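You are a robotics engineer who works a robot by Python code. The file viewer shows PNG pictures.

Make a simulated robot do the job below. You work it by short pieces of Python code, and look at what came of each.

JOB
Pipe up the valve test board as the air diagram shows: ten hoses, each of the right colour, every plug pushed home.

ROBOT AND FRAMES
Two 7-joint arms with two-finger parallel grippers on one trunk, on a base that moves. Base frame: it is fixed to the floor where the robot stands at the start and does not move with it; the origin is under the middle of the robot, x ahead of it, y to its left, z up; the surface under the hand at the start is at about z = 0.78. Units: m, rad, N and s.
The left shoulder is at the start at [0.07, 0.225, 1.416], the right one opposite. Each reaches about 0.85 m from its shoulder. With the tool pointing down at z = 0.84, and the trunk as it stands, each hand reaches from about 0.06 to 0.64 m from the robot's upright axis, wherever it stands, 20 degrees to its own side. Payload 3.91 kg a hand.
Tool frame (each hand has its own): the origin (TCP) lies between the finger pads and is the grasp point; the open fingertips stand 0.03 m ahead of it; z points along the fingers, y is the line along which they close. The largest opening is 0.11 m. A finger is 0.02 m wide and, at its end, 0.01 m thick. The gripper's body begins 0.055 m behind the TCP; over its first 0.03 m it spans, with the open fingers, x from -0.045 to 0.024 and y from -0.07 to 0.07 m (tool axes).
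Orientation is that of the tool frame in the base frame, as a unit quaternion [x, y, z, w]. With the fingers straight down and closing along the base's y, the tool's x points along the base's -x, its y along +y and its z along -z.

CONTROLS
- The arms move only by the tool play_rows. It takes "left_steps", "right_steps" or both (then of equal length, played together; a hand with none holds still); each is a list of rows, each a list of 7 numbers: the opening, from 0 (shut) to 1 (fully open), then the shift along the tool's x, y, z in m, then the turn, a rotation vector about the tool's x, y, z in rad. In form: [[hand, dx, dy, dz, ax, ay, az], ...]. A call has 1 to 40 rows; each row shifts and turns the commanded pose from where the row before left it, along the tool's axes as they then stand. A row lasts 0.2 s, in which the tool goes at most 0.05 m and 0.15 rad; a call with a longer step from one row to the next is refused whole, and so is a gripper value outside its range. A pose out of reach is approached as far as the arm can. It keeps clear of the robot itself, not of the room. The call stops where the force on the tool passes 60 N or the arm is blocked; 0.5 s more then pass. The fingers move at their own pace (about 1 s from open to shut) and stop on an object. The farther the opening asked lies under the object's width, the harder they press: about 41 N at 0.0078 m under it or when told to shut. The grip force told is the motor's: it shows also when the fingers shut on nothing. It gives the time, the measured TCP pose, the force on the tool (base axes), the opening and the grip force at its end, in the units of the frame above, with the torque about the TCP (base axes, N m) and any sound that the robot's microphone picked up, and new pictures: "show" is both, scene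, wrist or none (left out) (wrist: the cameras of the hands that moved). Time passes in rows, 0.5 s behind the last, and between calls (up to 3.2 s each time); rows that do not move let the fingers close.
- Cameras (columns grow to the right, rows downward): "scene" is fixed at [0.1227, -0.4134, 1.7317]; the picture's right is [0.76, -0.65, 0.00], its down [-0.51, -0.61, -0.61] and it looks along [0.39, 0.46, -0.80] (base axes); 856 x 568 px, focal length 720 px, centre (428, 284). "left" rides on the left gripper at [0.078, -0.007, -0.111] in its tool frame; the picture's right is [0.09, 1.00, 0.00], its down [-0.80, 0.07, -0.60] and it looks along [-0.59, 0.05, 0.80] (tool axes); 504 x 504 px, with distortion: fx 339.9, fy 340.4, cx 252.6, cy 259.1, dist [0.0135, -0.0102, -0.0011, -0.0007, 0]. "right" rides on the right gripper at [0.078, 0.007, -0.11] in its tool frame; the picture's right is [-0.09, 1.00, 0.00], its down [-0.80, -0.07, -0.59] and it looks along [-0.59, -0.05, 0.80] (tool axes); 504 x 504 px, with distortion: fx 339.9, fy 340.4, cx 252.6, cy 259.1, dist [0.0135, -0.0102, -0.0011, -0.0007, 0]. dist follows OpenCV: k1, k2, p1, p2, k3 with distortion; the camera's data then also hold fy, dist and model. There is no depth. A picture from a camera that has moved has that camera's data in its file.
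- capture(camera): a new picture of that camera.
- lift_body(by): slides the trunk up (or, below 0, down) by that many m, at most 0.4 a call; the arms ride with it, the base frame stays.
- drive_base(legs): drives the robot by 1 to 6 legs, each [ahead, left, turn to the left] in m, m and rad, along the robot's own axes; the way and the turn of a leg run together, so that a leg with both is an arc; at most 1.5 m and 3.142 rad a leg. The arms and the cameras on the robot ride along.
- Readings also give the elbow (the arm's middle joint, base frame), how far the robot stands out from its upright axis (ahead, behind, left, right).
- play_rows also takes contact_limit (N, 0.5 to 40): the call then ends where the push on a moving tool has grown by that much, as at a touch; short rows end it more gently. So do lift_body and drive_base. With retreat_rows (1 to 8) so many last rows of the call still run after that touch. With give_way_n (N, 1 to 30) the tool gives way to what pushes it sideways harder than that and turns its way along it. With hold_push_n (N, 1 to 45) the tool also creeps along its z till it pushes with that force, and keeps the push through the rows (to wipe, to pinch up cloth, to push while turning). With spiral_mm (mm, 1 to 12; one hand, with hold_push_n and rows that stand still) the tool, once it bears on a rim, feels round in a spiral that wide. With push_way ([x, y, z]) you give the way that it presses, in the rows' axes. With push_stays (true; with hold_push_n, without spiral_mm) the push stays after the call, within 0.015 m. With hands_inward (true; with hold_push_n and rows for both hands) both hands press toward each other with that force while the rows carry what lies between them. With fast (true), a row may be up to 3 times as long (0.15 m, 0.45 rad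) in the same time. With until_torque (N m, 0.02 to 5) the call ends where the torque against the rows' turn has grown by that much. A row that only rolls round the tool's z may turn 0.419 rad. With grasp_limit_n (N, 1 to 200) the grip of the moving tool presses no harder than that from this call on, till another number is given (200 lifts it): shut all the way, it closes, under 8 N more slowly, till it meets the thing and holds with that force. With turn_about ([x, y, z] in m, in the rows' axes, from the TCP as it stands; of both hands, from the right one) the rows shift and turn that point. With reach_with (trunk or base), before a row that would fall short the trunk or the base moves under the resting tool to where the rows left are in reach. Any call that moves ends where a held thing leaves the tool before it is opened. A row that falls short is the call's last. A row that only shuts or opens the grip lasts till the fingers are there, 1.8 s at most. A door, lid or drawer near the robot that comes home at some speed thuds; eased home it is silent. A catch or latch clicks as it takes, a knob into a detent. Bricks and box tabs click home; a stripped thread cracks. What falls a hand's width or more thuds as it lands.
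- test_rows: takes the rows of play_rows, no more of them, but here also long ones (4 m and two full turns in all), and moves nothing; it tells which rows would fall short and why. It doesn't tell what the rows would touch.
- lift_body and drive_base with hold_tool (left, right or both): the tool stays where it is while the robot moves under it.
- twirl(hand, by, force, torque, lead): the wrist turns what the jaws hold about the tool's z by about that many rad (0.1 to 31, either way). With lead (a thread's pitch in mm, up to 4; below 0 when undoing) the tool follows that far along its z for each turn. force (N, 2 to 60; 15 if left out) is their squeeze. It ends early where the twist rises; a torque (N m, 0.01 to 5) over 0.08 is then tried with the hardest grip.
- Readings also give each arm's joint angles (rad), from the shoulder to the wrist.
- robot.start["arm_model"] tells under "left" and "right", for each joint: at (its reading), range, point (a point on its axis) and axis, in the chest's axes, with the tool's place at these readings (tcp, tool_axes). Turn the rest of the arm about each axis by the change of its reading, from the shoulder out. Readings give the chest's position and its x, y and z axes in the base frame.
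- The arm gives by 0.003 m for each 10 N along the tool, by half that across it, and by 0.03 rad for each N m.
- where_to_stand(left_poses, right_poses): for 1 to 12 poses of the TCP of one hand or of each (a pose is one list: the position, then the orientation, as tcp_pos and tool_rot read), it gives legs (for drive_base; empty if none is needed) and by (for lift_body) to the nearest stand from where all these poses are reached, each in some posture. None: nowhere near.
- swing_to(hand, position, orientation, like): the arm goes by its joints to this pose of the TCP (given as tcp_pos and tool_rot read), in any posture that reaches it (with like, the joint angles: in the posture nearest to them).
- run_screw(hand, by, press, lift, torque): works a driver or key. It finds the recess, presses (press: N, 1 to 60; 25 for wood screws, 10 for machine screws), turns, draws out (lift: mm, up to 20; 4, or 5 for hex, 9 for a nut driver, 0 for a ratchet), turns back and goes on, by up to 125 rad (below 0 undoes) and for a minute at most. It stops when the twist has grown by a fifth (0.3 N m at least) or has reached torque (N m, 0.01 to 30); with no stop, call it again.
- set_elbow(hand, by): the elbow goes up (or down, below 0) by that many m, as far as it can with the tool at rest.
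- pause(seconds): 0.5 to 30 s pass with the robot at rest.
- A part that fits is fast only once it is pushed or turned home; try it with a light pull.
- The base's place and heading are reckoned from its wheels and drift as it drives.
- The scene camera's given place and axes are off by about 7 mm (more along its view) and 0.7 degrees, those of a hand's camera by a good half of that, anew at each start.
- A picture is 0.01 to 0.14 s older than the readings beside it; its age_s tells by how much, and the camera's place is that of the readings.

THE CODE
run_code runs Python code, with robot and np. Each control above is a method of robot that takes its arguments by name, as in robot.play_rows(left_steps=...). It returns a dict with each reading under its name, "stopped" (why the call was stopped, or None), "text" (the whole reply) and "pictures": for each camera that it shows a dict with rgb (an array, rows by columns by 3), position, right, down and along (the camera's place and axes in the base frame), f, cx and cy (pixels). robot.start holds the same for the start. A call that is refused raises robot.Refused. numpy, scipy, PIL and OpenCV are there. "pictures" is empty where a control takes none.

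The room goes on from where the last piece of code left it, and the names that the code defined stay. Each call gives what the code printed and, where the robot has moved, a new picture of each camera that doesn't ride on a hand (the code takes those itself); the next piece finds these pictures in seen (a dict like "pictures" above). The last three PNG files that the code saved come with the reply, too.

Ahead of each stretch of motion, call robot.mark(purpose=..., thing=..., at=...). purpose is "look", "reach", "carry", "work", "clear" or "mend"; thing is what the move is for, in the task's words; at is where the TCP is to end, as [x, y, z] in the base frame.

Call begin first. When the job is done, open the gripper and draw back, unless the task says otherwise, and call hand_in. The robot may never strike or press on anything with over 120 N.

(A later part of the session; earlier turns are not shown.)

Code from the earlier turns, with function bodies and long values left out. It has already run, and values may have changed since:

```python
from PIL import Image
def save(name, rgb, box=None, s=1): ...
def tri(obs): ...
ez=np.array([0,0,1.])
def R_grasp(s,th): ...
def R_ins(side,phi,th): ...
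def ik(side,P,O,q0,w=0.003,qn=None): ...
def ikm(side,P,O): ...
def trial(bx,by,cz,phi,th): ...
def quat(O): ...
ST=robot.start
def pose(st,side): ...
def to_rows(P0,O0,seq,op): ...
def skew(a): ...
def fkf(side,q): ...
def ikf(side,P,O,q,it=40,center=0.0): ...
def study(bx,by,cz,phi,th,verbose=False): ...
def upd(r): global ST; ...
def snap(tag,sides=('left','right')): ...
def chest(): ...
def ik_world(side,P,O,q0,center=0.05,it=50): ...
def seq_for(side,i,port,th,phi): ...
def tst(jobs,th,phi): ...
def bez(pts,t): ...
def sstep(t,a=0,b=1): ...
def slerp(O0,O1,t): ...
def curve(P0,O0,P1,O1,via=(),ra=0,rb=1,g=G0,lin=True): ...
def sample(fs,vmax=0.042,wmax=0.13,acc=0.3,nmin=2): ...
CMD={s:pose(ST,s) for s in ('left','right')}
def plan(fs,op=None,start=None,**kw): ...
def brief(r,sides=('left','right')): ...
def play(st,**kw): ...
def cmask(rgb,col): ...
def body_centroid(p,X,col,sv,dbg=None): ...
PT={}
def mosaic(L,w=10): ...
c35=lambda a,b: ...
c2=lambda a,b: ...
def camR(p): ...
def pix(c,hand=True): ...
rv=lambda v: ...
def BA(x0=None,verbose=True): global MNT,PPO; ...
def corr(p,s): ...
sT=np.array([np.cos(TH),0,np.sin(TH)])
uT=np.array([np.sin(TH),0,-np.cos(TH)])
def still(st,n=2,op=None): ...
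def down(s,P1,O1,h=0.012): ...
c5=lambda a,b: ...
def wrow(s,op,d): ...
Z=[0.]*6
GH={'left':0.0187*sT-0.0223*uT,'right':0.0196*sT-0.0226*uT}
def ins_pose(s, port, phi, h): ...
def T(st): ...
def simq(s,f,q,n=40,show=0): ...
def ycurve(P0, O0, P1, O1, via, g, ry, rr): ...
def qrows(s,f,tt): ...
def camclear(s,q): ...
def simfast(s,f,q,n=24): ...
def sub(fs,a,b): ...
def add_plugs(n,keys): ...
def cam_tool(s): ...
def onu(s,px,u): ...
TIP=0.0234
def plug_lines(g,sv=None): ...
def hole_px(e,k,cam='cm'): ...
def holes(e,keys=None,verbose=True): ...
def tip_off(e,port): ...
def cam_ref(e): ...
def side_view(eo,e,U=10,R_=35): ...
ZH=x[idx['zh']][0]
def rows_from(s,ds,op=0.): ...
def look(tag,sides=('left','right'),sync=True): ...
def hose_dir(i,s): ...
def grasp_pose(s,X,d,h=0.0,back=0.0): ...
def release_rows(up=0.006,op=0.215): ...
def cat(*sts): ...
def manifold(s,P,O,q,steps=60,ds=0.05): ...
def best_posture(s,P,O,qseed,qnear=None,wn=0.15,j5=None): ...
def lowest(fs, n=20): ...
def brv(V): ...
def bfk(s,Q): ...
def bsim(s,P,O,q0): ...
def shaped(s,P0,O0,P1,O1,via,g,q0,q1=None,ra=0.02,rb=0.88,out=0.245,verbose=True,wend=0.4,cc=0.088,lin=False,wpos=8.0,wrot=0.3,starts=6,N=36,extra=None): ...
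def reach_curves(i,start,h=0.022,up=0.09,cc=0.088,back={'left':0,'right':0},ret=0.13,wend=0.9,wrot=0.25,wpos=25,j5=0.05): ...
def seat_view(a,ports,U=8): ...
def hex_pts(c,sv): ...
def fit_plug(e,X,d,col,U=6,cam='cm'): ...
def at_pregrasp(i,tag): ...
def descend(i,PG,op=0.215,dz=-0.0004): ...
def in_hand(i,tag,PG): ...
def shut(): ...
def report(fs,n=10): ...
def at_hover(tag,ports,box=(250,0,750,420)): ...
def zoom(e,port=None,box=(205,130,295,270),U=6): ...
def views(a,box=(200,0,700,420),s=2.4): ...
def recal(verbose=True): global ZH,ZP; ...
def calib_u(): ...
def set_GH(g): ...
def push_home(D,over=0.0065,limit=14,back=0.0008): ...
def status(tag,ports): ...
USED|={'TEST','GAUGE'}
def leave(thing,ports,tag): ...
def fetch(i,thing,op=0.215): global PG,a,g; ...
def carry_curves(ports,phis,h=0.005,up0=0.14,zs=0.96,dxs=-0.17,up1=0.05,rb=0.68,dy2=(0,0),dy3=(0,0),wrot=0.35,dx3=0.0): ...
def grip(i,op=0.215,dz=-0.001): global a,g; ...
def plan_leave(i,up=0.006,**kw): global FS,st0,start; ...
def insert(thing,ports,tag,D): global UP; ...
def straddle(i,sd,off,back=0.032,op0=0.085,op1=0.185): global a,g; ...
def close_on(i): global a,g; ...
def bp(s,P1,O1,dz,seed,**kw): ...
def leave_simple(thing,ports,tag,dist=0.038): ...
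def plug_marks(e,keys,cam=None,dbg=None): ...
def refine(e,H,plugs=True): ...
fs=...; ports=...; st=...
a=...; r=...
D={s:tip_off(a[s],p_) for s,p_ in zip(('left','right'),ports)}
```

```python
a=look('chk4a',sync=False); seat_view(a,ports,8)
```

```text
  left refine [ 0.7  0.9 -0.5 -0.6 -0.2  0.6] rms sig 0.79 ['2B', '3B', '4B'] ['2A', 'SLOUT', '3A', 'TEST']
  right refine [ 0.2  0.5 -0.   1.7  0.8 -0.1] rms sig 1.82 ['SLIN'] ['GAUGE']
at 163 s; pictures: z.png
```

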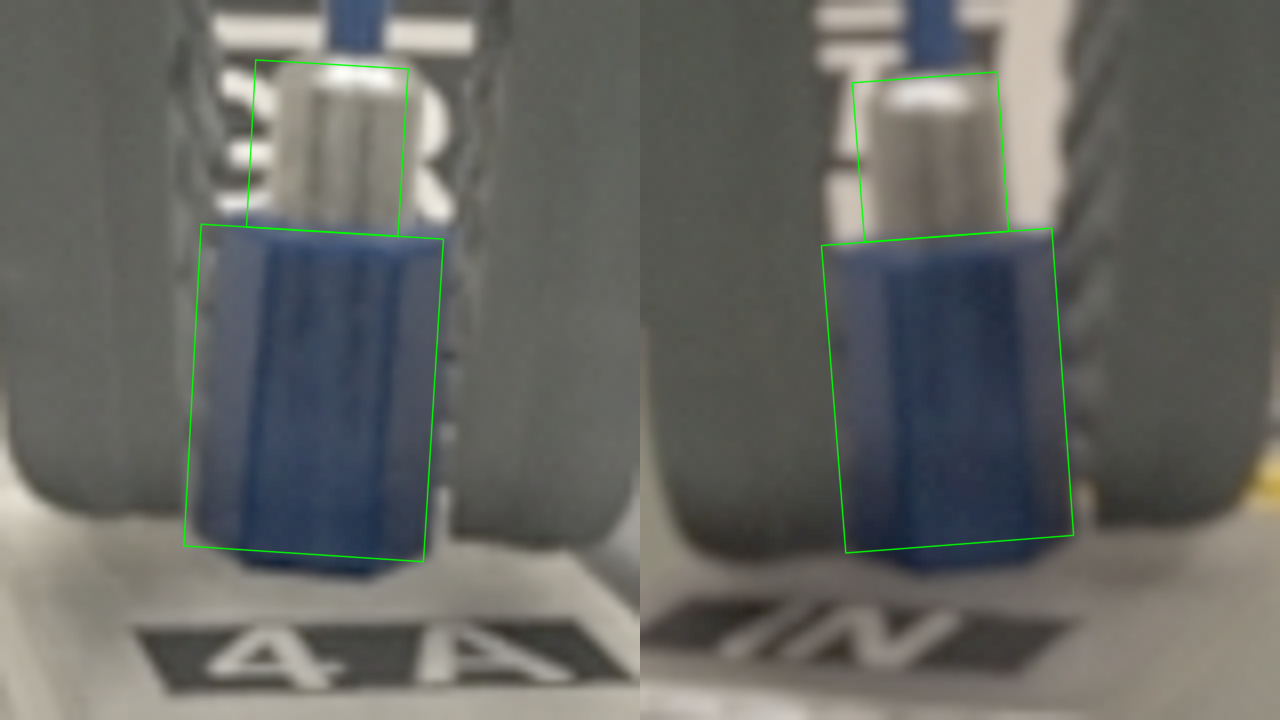

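```python
thing='blue hose 4A to GRIPPER IN'
robot.mark(purpose='work',thing=thing,at=[float(x) for x in CMD['left'][0]-0.001*ez])
l=CMD['left'][1]@uT; l=np.r_[l[:2],0]
r=play(still({'left_steps':rows_from('left',[np.array([0,0,-0.0065*f_])+0.0008*f_*l for f_ in (0.45,0.35,0.2)])},2),contact_limit=15)
a,D2=status('s4a2',ports); seat_view(a,ports,8)
```

```text
t 164.3 stopped None
  left [0.7114 0.1237 0.856 ] err mm [0.1 0.4 5.1] mrad [ -2. -14.   2.] F [-4.2, 3.4, 10.1] open 0.0134 grip 41.0 q [ 0.48 -0.04 -0.83  0.81  0.18 -0.48  0.52]
  right [ 0.67  -0.087  0.856] err mm [-1.5 -0.1  1.1] mrad [-1.  1. -1.] F [-1.7, 1.7, 2.2] open 0.0136 grip 40.7 q [ 0.48  0.72 -0.99  1.17 -0.26 -0.06  0.86]
  >> left_mean force: [-4.17, 3.76, 10.73]
  >> right_mean force: [-1.1, 0.67, 1.62]
  >> left joints allow a turn about the tool's z of: [5.585, -0.524]
  >> stops so far: 1
  left refine [ 0.4  0.1 -0.5 -0.4  0.2  0.3] rms sig 0.77 ['2B', '3B', '4B'] ['2A', 'SLOUT', 'TEST']
  left 4A port-tip mm [-0.73  0.26 13.19] lat 0.14 depth 0.77 axis [ 0.021 -0.001 -1.   ]
  right refine [ 0.1  0.4  0.   1.8  0.8 -0.1] rms sig 1.78 ['SLIN'] ['GAUGE']
  right GRIN port-tip mm [ 0.57  0.28 13.84] lat -0.01 depth -0.63 axis [ 0.01   0.008 -1.   ]
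  left refine [ 0.4  0.1 -0.5 -0.4  0.2  0.3] rms sig 0.77 ['2B', '3B', '4B'] ['2A', 'SLOUT', 'TEST']
  right refine [ 0.1  0.4  0.   1.8  0.8 -0.1] rms sig 1.78 ['SLIN'] ['GAUGE']
at 164 s; pictures: scene, z.png
```

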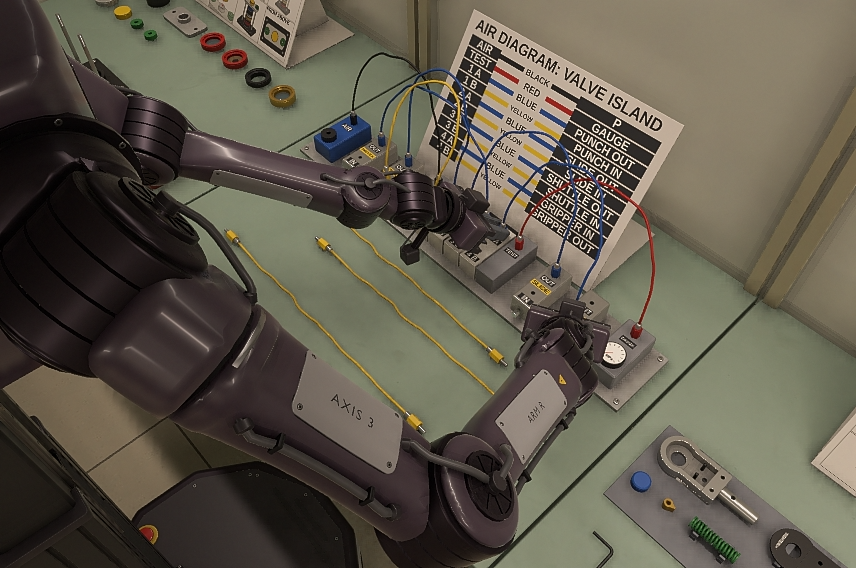

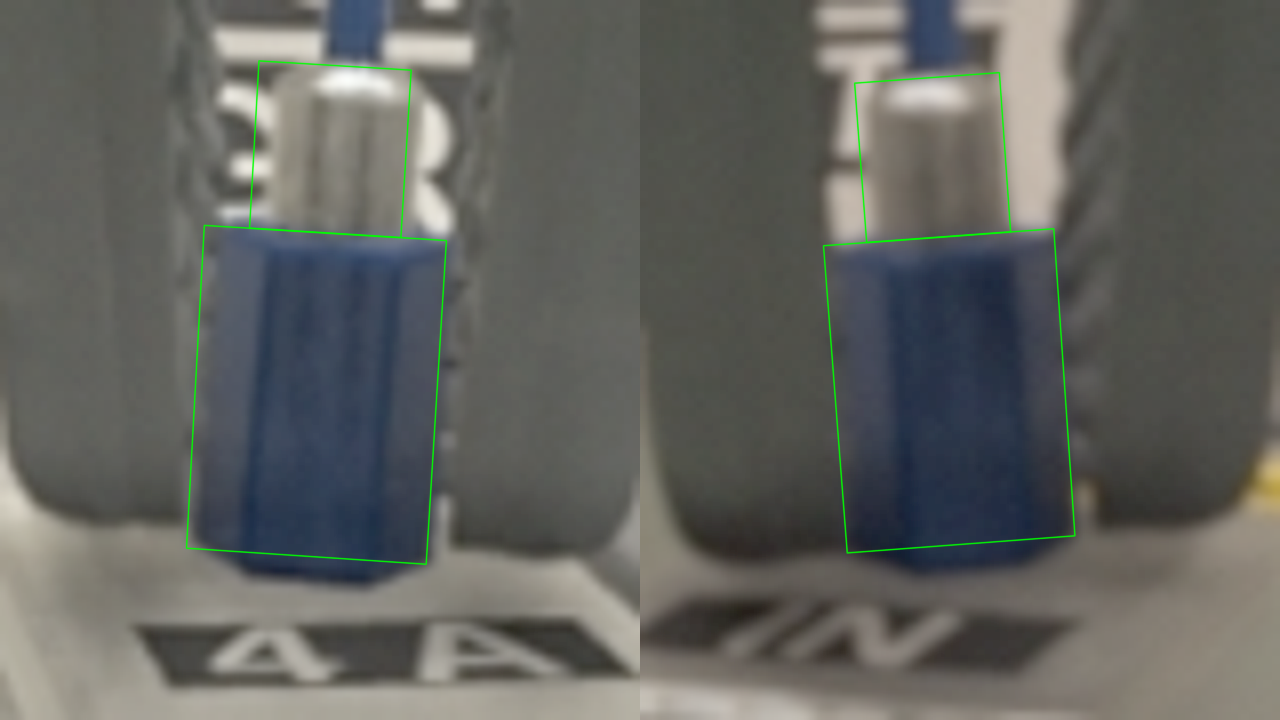

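```python
ups={'left':0.0048,'right':0.0008}
st0={s+'_steps':rows_from(s,[[0,0,ups[s]]])+[[0.215]+Z] for s in ups}
start={s:(CMD[s][0]+ups[s]*ez,CMD[s][1]) for s in ups}
FS=reach_curves(3,start,h=0.022,j5=0.1,ret=0.15)
st=cat(st0,plan(FS,{'left':0.215,'right':0.215},start=start)); print(len(st['left_steps']),T(st))
for t in np.linspace(0,1,11):
    print(round(t,1),[ (FS[s](t)[0].round(3),FS[s](t)[1][:,2].round(2)) for s in FS])
lowest(FS)
print({k:PT[k] for k in ('L3','R3','L1','R1','L7','R7')})
```

```text
left cost 1.36 w [ 0.05 -0.32  0.    0.15 -0.08 -0.   -0.02 -0.21 -0.28  0.02 -0.01 -0.01  0.03 -0.01 -0.02] 
   min j2 -0.04 margin 0.19 cam 0.086 err 0.0002 end [ 0.44  0.16 -1.08  1.04  0.2  -1.78 -0.85] want [ 0.44  0.16 -1.1   1.04  0.25 -1.78 -0.89]
right cost 1.56 w [-0.27 -0.33  0.13  0.01 -0.14  0.02 -0.18 -0.28  0.17  0.02  0.   -0.01  0.02  0.   -0.01] 
   min j2 0.41 margin 0.35 cam 0.087 err 0.0004 end [ 0.4   0.41 -0.94  1.17 -0.12 -1.62 -0.78] want [ 0.39  0.41 -0.98  1.18  0.09 -1.62 -0.96]
26 every row is in reach
0.0 [(array([0.711, 0.123, 0.856]), array([ 0.72, -0.17, -0.68])), (array([ 0.671, -0.087,  0.856]), array([ 0.64,  0.37, -0.67]))]
0.1 [(array([0.68 , 0.135, 0.887]), array([ 0.72, -0.17, -0.68])), (array([ 0.644, -0.102,  0.886]), array([ 0.64,  0.37, -0.67]))]
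0.2 [(array([0.648, 0.153, 0.906]), array([ 0.76, -0.14, -0.63])), (array([ 0.619, -0.114,  0.907]), array([ 0.68,  0.3 , -0.67]))]
0.3 [(array([0.617, 0.175, 0.917]), array([ 0.79, -0.07, -0.61])), (array([ 0.597, -0.122,  0.919]), array([ 0.73,  0.18, -0.66]))]
0.4 [(array([0.591, 0.2  , 0.922]), array([ 0.75,  0.06, -0.66])), (array([ 0.577, -0.128,  0.922]), array([ 0.75,  0.02, -0.66]))]
0.5 [(array([0.568, 0.225, 0.921]), array([ 0.64,  0.19, -0.74])), (array([ 0.562, -0.131,  0.92 ]), array([ 0.7 , -0.16, -0.69]))]
0.6 [(array([0.548, 0.25 , 0.913]), array([ 0.51,  0.31, -0.8 ])), (array([ 0.551, -0.132,  0.912]), array([ 0.61, -0.35, -0.71]))]
0.7 [(array([0.532, 0.273, 0.9  ]), array([ 0.39,  0.43, -0.81])), (array([ 0.544, -0.132,  0.897]), array([ 0.47, -0.53, -0.71]))]
0.8 [(array([0.521, 0.29 , 0.881]), array([ 0.21,  0.57, -0.8 ])), (array([ 0.541, -0.132,  0.879]), array([ 0.27, -0.65, -0.71]))]
0.9 [(array([0.516, 0.302, 0.857]), array([ 0.02,  0.66, -0.75])), (array([ 0.54 , -0.133,  0.857]), array([ 0.09, -0.68, -0.73]))]
1.0 [(array([0.514, 0.307, 0.831]), array([-0.04,  0.68, -0.73])), (array([ 0.54 , -0.134,  0.831]), array([ 0.04, -0.68, -0.73]))]
  left lowest [0.518 0.236 0.841] over board [0.646 0.088 0.876]
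  right lowest [ 0.536 -0.064  0.841] over board [ 0.648 -0.158  0.876]
{'L3': array([0.5127, 0.3256, 0.7885]), 'R3': array([ 0.5409, -0.1529,  0.7885]), 'L1': array([0.5775, 0.4484, 0.7886]), 'R1': array([ 0.5818, -0.0305,  0.7885]), 'L7': array([0.4029, 0.4441, 0.7885]), 'R7': array([ 0.4176, -0.0345,  0.7884])}
at 164 s; pictures: scene
```

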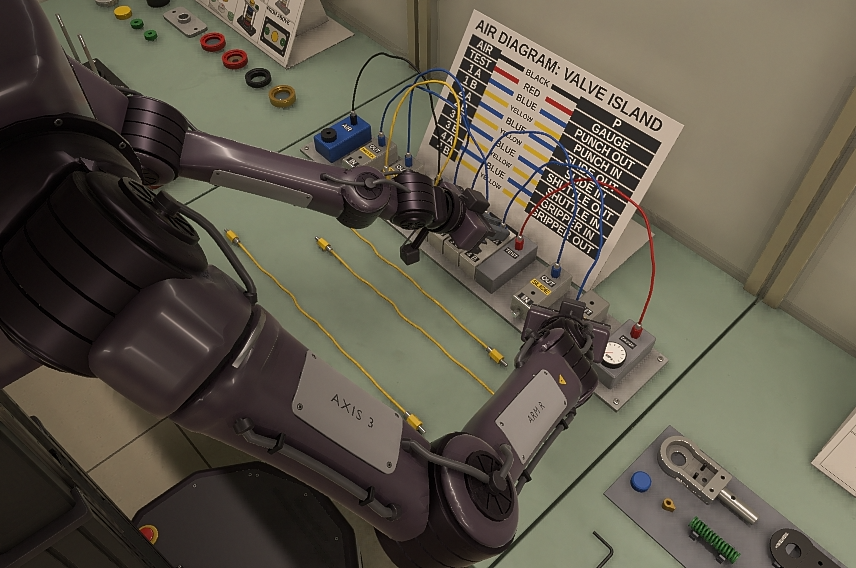

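```python
USED.update(ports)
ok=leave('blue hose 4A to GRIPPER IN',ports,'l4a')
thing='yellow hose 4B to GRIPPER OUT'
if ok: ok=fetch(3,thing)
print(ok)
if ok: ok=grip(3,dz=-0.0008); print(ok)
Image.open('seat.png').save('seat.png')
```

```text
t 167.1 stopped None
  left [0.6802 0.1365 0.8869] err mm [0.6 1.4 0.4] mrad [-4. -3.  4.] F [0.5, -0.9, -0.5] open 0.0236 grip 0.2 q [ 0.35  0.09 -0.83  1.16  0.2  -0.64  0.48]
  right [ 0.6442 -0.1008  0.8863] err mm [-0.2  1.6 -0.2] mrad [ 2. -3. -4.] F [0.0, 0.1, 0.1] open 0.0234 grip 0.1 q [ 0.4   0.87 -0.95  1.4  -0.25 -0.12  0.91]
  >> left joints allow a turn about the tool's z of: [5.585, -0.873]
  >> right joints allow a turn about the tool's z of: [3.316, -4.712]
  >> stops so far: 1
  left refine [ 0.6 -0.5 -0.7 -0.9 -0.2 -0.5] rms sig 0.94 ['2B', '3B', '4B'] ['2A', 'SLOUT', '1A']
  right refine [ 0.3  0.3 -0.3  0.4  0.7 -0.1] rms sig 0.82 ['SLIN', 'GROUT'] ['GAUGE']
t 172.8 stopped None
  left [0.5147 0.3064 0.8294] err mm [ 0.9 -0.3 -1.9] mrad [-4. -3. -2.] F [-0.2, -0.1, -0.5] open 0.0236 grip 0.1 q [ 0.43  0.18 -1.09  1.08  0.21 -1.78 -0.85]
  right [ 0.5405 -0.1332  0.8316] err mm [0.7 0.7 0.3] mrad [ 0. -2. -2.] F [-1.0, 0.6, -0.5] open 0.0234 grip 0.0 q [ 0.38  0.43 -0.94  1.21 -0.09 -1.63 -0.8 ]
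  >> left joints allow a turn about the tool's z of: [3.665, -0.175]
  >> right joints allow a turn about the tool's z of: [5.411, -3.84]
  >> stops so far: 1
  L3 [0.5128 0.325  0.7885] vs map mm [ 0.1 -0.6  0. ] yaw diff deg -0.3
  R3 [ 0.5419 -0.1528  0.7885] vs map mm [ 1.   0.1 -0. ] yaw diff deg 0.2
True
t 174.5 stopped None
  left [0.5144 0.3045 0.8089] err mm [ 0.6 -1.5  0.4] mrad [1. 3. 5.] F [0.1, 0.0, 1.3] open 0.0236 grip 0.1 q [ 0.44  0.13 -1.09  0.96  0.2  -1.72 -0.84]
  right [ 0.539  -0.1337  0.8088] err mm [-1.7  0.2  0.3] mrad [ 1. -2.  2.] F [0.9, 0.1, 0.5] open 0.0234 grip 0.1 q [ 0.4   0.4  -0.98  1.12 -0.08 -1.57 -0.78]
  >> left_mean force: [-0.13, -0.2, 1.52]
  >> right_mean force: [-0.03, -0.21, 0.15]
  >> left joints allow a turn about the tool's z of: [3.665, -0.349]
  >> right joints allow a turn about the tool's z of: [4.712, -4.014]
  >> stops so far: 1
  left s 0.0190 y -0.0008 u -0.0208 axis y 0.001 z 0.8093
  right s 0.0199 y -0.0007 u -0.0208 axis y 0.009 z 0.8093
t 175.5 stopped None
  left [0.5149 0.3067 0.8092] err mm [1.1 0.7 0.7] mrad [4. 3. 5.] F [1.0, 0.6, 2.4] open 0.0136 grip 41.3 q [ 0.44  0.13 -1.09  0.96  0.2  -1.72 -0.84]
  right [ 0.5395 -0.1337  0.8086] err mm [-1.2  0.2  0.1] mrad [ 1. -0.  3.] F [-0.1, -0.8, 0.7] open 0.0136 grip 40.6 q [ 0.4   0.39 -0.98  1.11 -0.08 -1.57 -0.78]
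  >> left_mean force: [0.55, 0.16, 2.69]
  >> right_mean force: [-0.32, 0.24, 0.7]
  >> left joints allow a turn about the tool's z of: [3.665, -0.349]
  >> right joints allow a turn about the tool's z of: [4.712, -4.014]
  >> stops so far: 1
  left s 0.0188 y 0.0001 u -0.0207 axis y -0.009 z 0.8092
  right s 0.0199 y -0.0002 u -0.0203 axis y 0.016 z 0.8088
True
at 176 s; pictures: scene, h.png, z.png, seat.png
```

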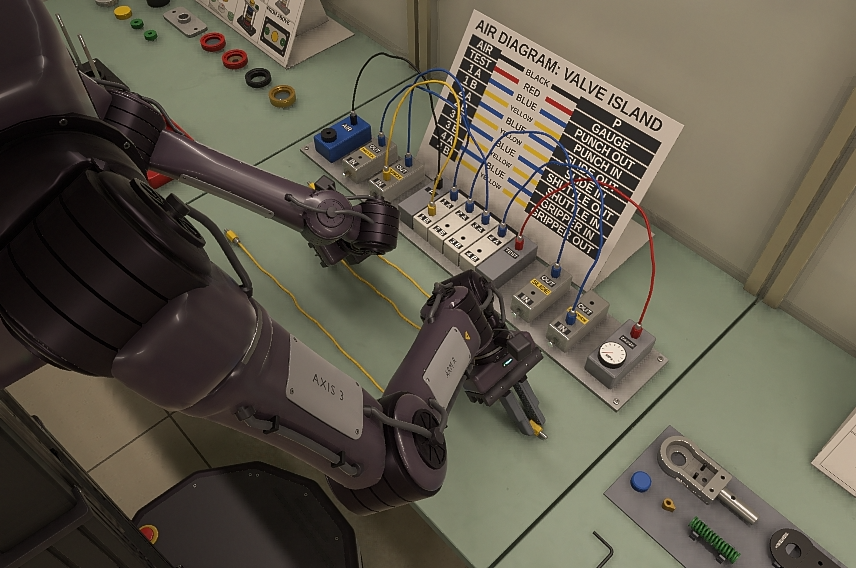

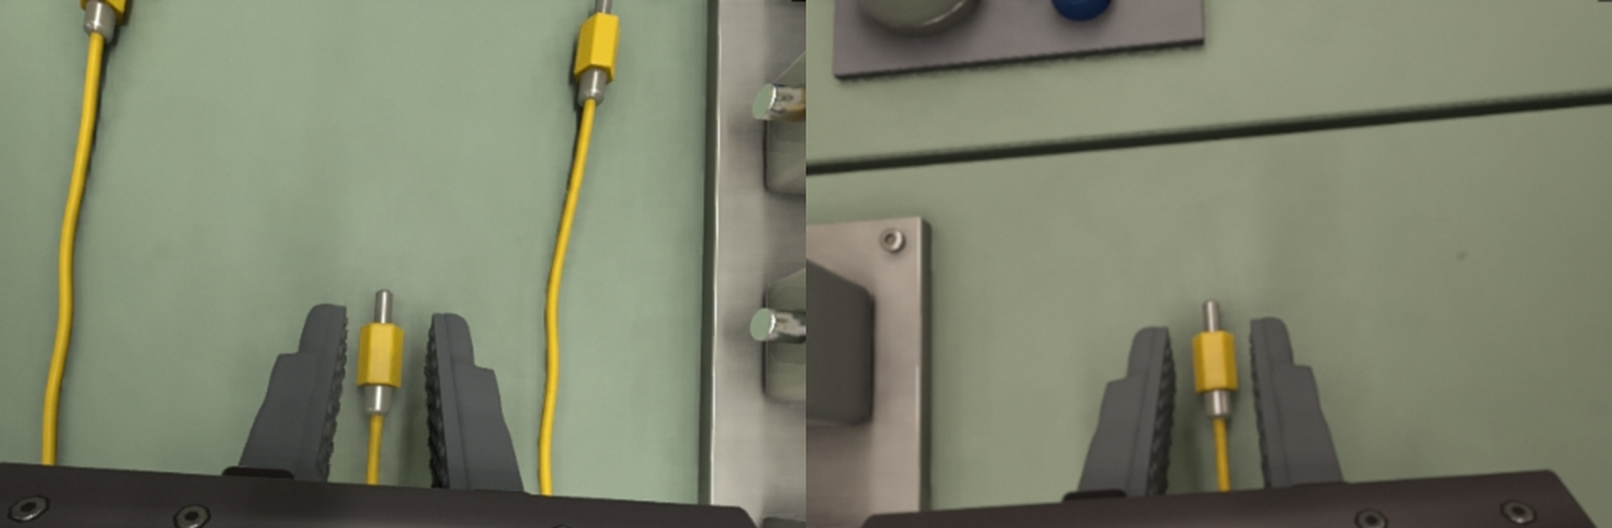

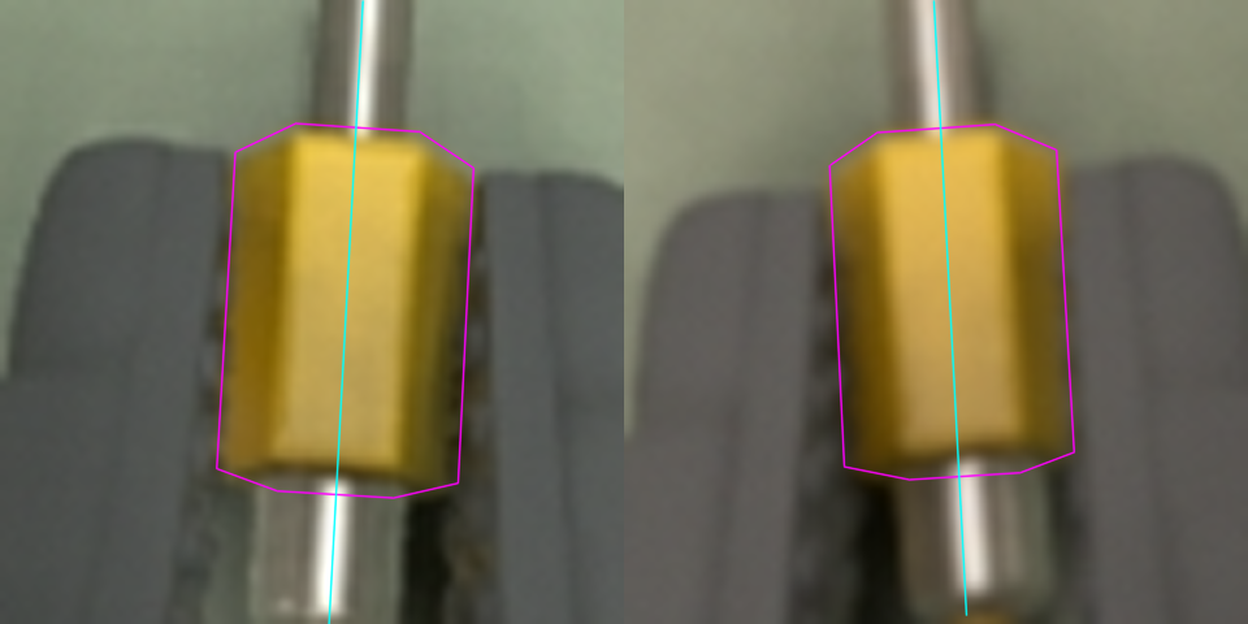

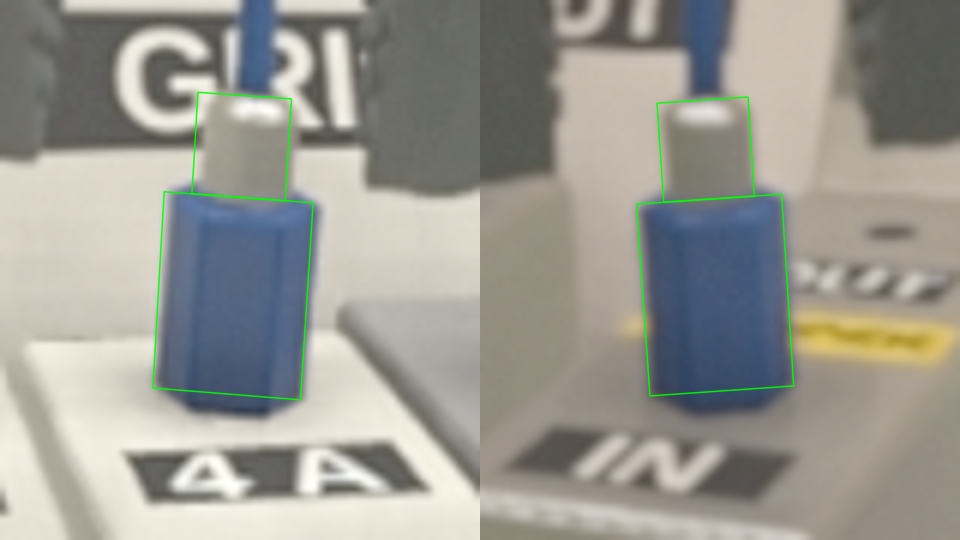

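```python
ports=('4B','GROUT')
fs=carry_curves(ports,(60,45),dy2=(0.015,-0.055),dy3=(0.0,-0.022),dxs=-0.17,up0=0.13,up1=0.05,dx3=-0.005)
report(fs,20); lowest(fs); st=plan(fs); print(len(st['left_steps']),T(st))
```

```text
left cost 1.53 w [ 0.02 -0.09 -0.03  0.04 -0.11 -0.13  0.13 -0.25  0.03  0.   -0.   -0.    0.   -0.   -0.  ] 
   min j2 0.03 margin 0.26 cam 0.086 err 0.0004 end [ 0.26  0.03 -0.55  1.15 -0.12 -0.53  0.18] want [ 0.36  0.15 -0.77  1.15 -0.12 -0.51  0.45]
right cost 2.03 w [-0.   -0.13  0.2  -0.11 -0.08  0.3  -0.33 -0.26  0.22  0.    0.   -0.    0.    0.   -0.  ] 
   min j2 0.31 margin 0.39 cam 0.097 err 0.0007 end [ 0.63  0.31 -0.12  0.55 -0.88 -0.25 -0.12] want [ 0.6   0.21  0.22  0.55 -0.87 -0.49 -0.37]
0.0 [0.513 0.325 0.787] [ 0.542 -0.153  0.787] taut 0.399 [-0.05  1.   -0.  ] [ 0.06 -1.    0.  ] wrists 0.182
0.0 [0.513 0.32  0.811] [ 0.542 -0.151  0.812] taut 0.392 [-0.07  0.99 -0.07] [ 0.13 -0.99 -0.07] wrists 0.2
0.1 [0.513 0.311 0.833] [ 0.544 -0.148  0.834] taut 0.383 [-0.07  0.98 -0.19] [ 0.25 -0.96 -0.16] wrists 0.232
0.2 [0.515 0.299 0.853] [ 0.547 -0.146  0.853] taut 0.371 [-0.05  0.95 -0.31] [ 0.35 -0.91 -0.24] wrists 0.265
0.2 [0.517 0.284 0.869] [ 0.552 -0.143  0.87 ] taut 0.358 [-0.01  0.9  -0.44] [ 0.43 -0.85 -0.3 ] wrists 0.296
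0.2 [0.521 0.268 0.884] [ 0.559 -0.14   0.884] taut 0.343 [ 0.03  0.83 -0.56] [ 0.47 -0.81 -0.36] wrists 0.323
0.3 [0.527 0.251 0.895] [ 0.567 -0.136  0.896] taut 0.328 [ 0.07  0.75 -0.66] [ 0.48 -0.77 -0.43] wrists 0.346
0.4 [0.534 0.234 0.904] [ 0.577 -0.133  0.905] taut 0.313 [ 0.11  0.65 -0.76] [ 0.45 -0.73 -0.51] wrists 0.367
0.4 [0.542 0.217 0.911] [ 0.588 -0.129  0.911] taut 0.300 [ 0.14  0.53 -0.84] [ 0.4  -0.67 -0.62] wrists 0.387
0.4 [0.553 0.2   0.915] [ 0.601 -0.125  0.916] taut 0.288 [ 0.14  0.41 -0.9 ] [ 0.32 -0.58 -0.75] wrists 0.407
0.5 [0.565 0.184 0.918] [ 0.615 -0.121  0.918] taut 0.280 [ 0.12  0.29 -0.95] [ 0.23 -0.44 -0.87] wrists 0.427
0.6 [0.578 0.17  0.918] [ 0.63  -0.116  0.918] taut 0.274 [ 0.08  0.17 -0.98] [ 0.13 -0.28 -0.95] wrists 0.443
0.6 [0.592 0.157 0.916] [ 0.646 -0.112  0.916] taut 0.267 [ 0.04  0.07 -1.  ] [ 0.05 -0.12 -0.99] wrists 0.453
0.6 [0.606 0.147 0.912] [ 0.663 -0.107  0.912] taut 0.259 [ 0.01  0.01 -1.  ] [ 0.01 -0.02 -1.  ] wrists 0.452
0.7 [0.621 0.137 0.907] [ 0.679 -0.102  0.907] taut 0.246 [ 0.  0. -1.] [ 0. -0. -1.] wrists 0.441
0.8 [0.636 0.13  0.901] [ 0.695 -0.097  0.901] taut 0.235 [ 0.  0. -1.] [ 0. -0. -1.] wrists 0.43
0.8 [0.65  0.125 0.893] [ 0.709 -0.092  0.893] taut 0.225 [ 0.  0. -1.] [ 0. -0. -1.] wrists 0.419
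0.8 [0.662 0.121 0.884] [ 0.722 -0.087  0.884] taut 0.216 [ 0.  0. -1.] [ 0. -0. -1.] wrists 0.411
0.9 [0.672 0.119 0.875] [ 0.732 -0.082  0.875] taut 0.209 [ 0.  0. -1.] [ 0. -0. -1.] wrists 0.404
1.0 [0.679 0.118 0.865] [ 0.739 -0.077  0.865] taut 0.204 [ 0.  0. -1.] [ 0. -0. -1.] wrists 0.398
1.0 [0.682 0.117 0.855] [ 0.742 -0.073  0.855] taut 0.199 [ 0.  0. -1.] [ 0. -0. -1.] wrists 0.393
  left lowest [0.518 0.236 0.818] over board [0.641 0.199 0.895]
  right lowest [ 0.536 -0.064  0.818] over board [ 0.642 -0.194  0.88 ]
25 every row is in reach
at 176 s; pictures: scene
```

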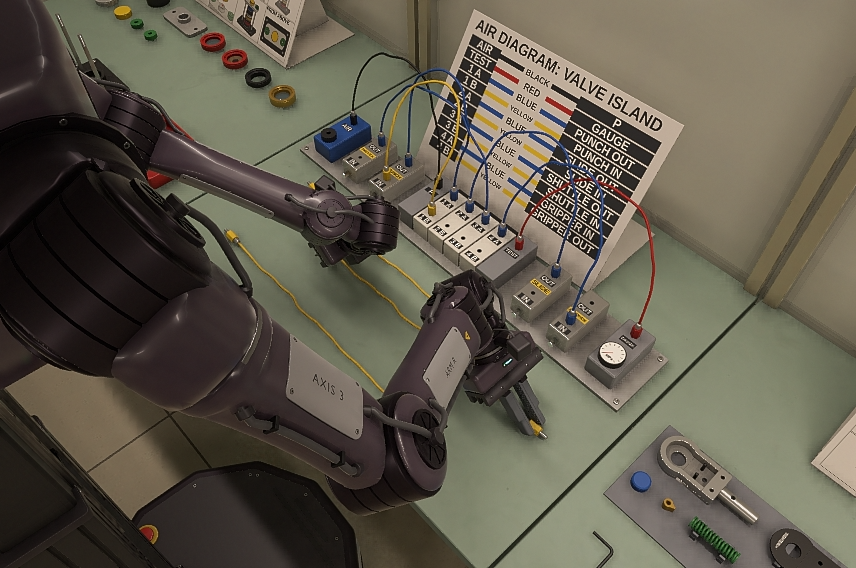

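```python
p=robot.capture(camera='scene')['pictures']['scene']
save('s.png',p['rgb'],(400,80,720,420),3.5)
import os
for t in ('l4a',):
    print([f for f in os.listdir('.') if t in f])
```

```text
[]
at 176 s; pictures: s.png
```

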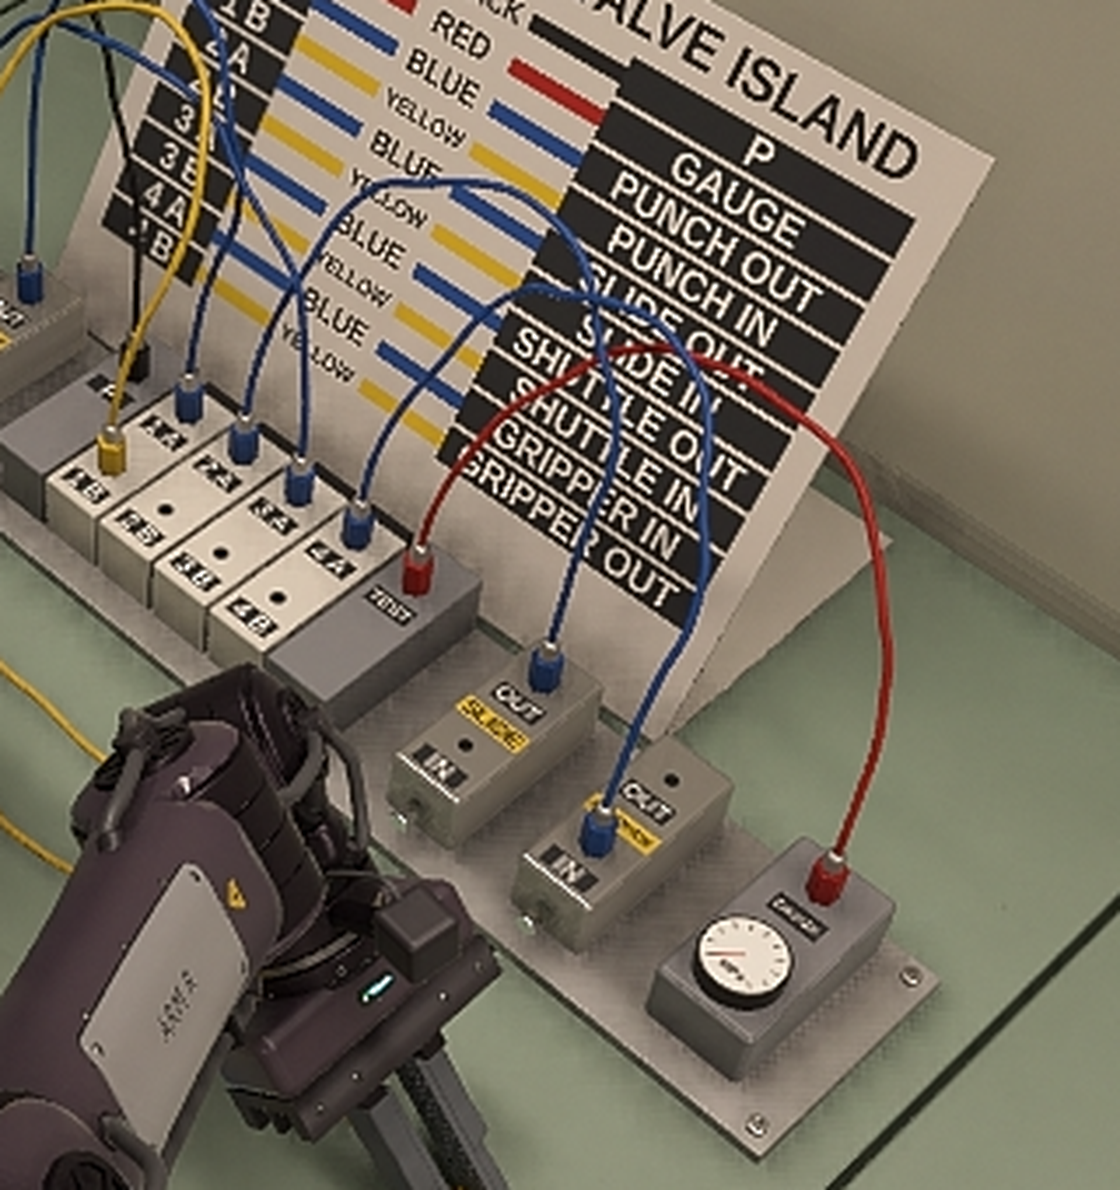

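```python
fs=carry_curves(ports,(60,45),dy2=(0.005,-0.06),dy3=(0.0,-0.052),dxs=-0.17,up0=0.13,up1=0.065,dx3=-0.006)
report(fs,20); lowest(fs); st=plan(fs); print(len(st['left_steps']),T(st))
```

```text
left cost 1.53 w [ 0.02 -0.09 -0.03  0.04 -0.11 -0.13  0.12 -0.26  0.03  0.   -0.   -0.    0.   -0.   -0.  ] 
   min j2 0.03 margin 0.26 cam 0.086 err 0.0004 end [ 0.25  0.03 -0.54  1.15 -0.12 -0.53  0.17] want [ 0.36  0.15 -0.77  1.15 -0.12 -0.51  0.45]
right cost 2.07 w [-0.   -0.13  0.22 -0.11 -0.08  0.3  -0.34 -0.25  0.24  0.    0.   -0.    0.    0.   -0.  ] 
   min j2 0.32 margin 0.38 cam 0.097 err 0.0008 end [ 0.63  0.32 -0.15  0.55 -0.87 -0.23 -0.09] want [ 0.6   0.21  0.22  0.55 -0.87 -0.49 -0.37]
0.0 [0.513 0.325 0.787] [ 0.542 -0.153  0.787] taut 0.399 [-0.05  1.   -0.  ] [ 0.06 -1.    0.  ] wrists 0.182
0.0 [0.513 0.32  0.811] [ 0.542 -0.151  0.812] taut 0.392 [-0.07  0.99 -0.07] [ 0.14 -0.99 -0.07] wrists 0.2
0.1 [0.513 0.31  0.833] [ 0.544 -0.149  0.834] taut 0.382 [-0.07  0.98 -0.19] [ 0.26 -0.95 -0.16] wrists 0.232
0.2 [0.515 0.298 0.853] [ 0.547 -0.147  0.853] taut 0.371 [-0.05  0.95 -0.31] [ 0.36 -0.9  -0.23] wrists 0.266
0.2 [0.517 0.283 0.87 ] [ 0.552 -0.144  0.87 ] taut 0.358 [-0.01  0.9  -0.44] [ 0.44 -0.85 -0.3 ] wrists 0.298
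0.2 [0.521 0.266 0.884] [ 0.558 -0.142  0.885] taut 0.344 [ 0.03  0.83 -0.56] [ 0.48 -0.8  -0.35] wrists 0.325
0.3 [0.526 0.249 0.896] [ 0.567 -0.14   0.897] taut 0.329 [ 0.07  0.74 -0.66] [ 0.49 -0.76 -0.42] wrists 0.349
0.4 [0.534 0.231 0.906] [ 0.576 -0.138  0.906] taut 0.315 [ 0.11  0.64 -0.76] [ 0.47 -0.72 -0.51] wrists 0.37
0.4 [0.542 0.213 0.913] [ 0.588 -0.135  0.914] taut 0.303 [ 0.14  0.53 -0.84] [ 0.41 -0.67 -0.62] wrists 0.391
0.4 [0.553 0.196 0.918] [ 0.601 -0.133  0.919] taut 0.293 [ 0.14  0.41 -0.9 ] [ 0.33 -0.58 -0.74] wrists 0.413
0.5 [0.564 0.181 0.921] [ 0.615 -0.13   0.921] taut 0.286 [ 0.12  0.28 -0.95] [ 0.23 -0.45 -0.86] wrists 0.434
0.6 [0.577 0.166 0.922] [ 0.63  -0.127  0.922] taut 0.281 [ 0.08  0.16 -0.98] [ 0.13 -0.28 -0.95] wrists 0.451
0.6 [0.591 0.154 0.921] [ 0.646 -0.124  0.921] taut 0.276 [ 0.04  0.07 -1.  ] [ 0.05 -0.12 -0.99] wrists 0.462
0.6 [0.606 0.143 0.918] [ 0.662 -0.12   0.918] taut 0.268 [ 0.01  0.01 -1.  ] [ 0.01 -0.02 -1.  ] wrists 0.462
0.7 [0.621 0.135 0.913] [ 0.679 -0.116  0.913] taut 0.257 [ 0.  0. -1.] [ 0. -0. -1.] wrists 0.452
0.8 [0.635 0.128 0.907] [ 0.694 -0.111  0.907] taut 0.246 [ 0.  0. -1.] [ 0. -0. -1.] wrists 0.441
0.8 [0.649 0.123 0.899] [ 0.709 -0.105  0.899] taut 0.236 [ 0.  0. -1.] [ 0. -0. -1.] wrists 0.431
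0.8 [0.662 0.12  0.89 ] [ 0.721 -0.098  0.89 ] taut 0.226 [ 0.  0. -1.] [ 0. -0. -1.] wrists 0.421
0.9 [0.672 0.118 0.879] [ 0.732 -0.091  0.879] taut 0.217 [ 0.  0. -1.] [ 0. -0. -1.] wrists 0.412
1.0 [0.679 0.117 0.868] [ 0.739 -0.082  0.868] taut 0.209 [ 0.  0. -1.] [ 0. -0. -1.] wrists 0.403
1.0 [0.682 0.117 0.855] [ 0.742 -0.073  0.855] taut 0.199 [ 0.  0. -1.] [ 0. -0. -1.] wrists 0.393
  left lowest [0.518 0.236 0.818] over board [0.641 0.199 0.895]
  right lowest [ 0.536 -0.064  0.818] over board [ 0.642 -0.194  0.88 ]
25 every row is in reach
at 176 s; pictures: scene
```

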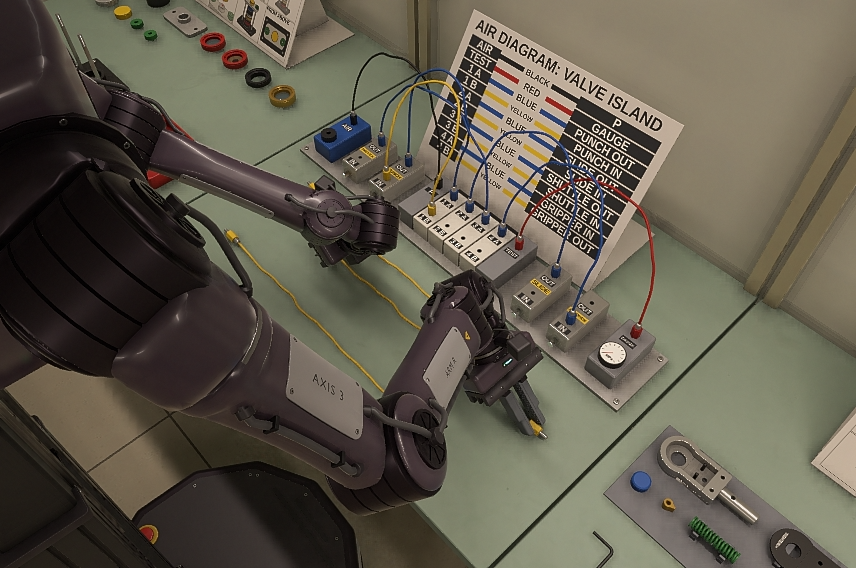

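```python
robot.mark(purpose='carry',thing=thing,at=[float(x) for x in fs['left'](1)[0]])
r=play(still(st,1)); a,D=at_hover('h4b',ports,(350,50,750,420))
```

```text
t 181.0 stopped None
  left [0.6626 0.1281 0.8729] err mm [-0.9 -0.4 -0.8] mrad [ 8. -2. -3.] F [0.3, -0.2, 0.1] open 0.0136 grip 41.2 q [ 0.24  0.04 -0.56  1.18 -0.11 -0.54  0.17]
  right [ 0.7269 -0.0877  0.8742] err mm [-0.7 -0.1 -0.6] mrad [-7.  4. -2.] F [0.0, -0.1, -0.2] open 0.0136 grip 40.9 q [ 0.58  0.32 -0.14  0.63 -0.87 -0.26 -0.07]
  >> left joints allow a turn about the tool's z of: [5.236, -0.524]
  >> right joints allow a turn about the tool's z of: [6.283, -4.887]
  >> stops so far: 1
  left refine [ 0.4  0.5  0.3 -0.9  0.   0.6] rms sig 0.46 ['2B', '3B', '4B', 'SLIN'] ['2A', 'SLOUT', '3A']
  left 4B port-tip mm [-0.34 -0.16 -4.89] lat -0.35 depth 0.21 axis [ 0.002  0.007 -1.   ]
  right refine [-0.2  0.6  0.4 -1.8  0.6 -1.9] rms sig 1.32 ['SLIN', 'GROUT'] ['GAUGE', 'SLOUT', 'GRIN', 'TEST']
  right GROUT port-tip mm [-0.04 -0.1  -4.12] lat -0.02 depth 0.10 axis [-0.003 -0.009 -1.   ]
at 182 s; pictures: scene, h.png, s.png, z.png
```

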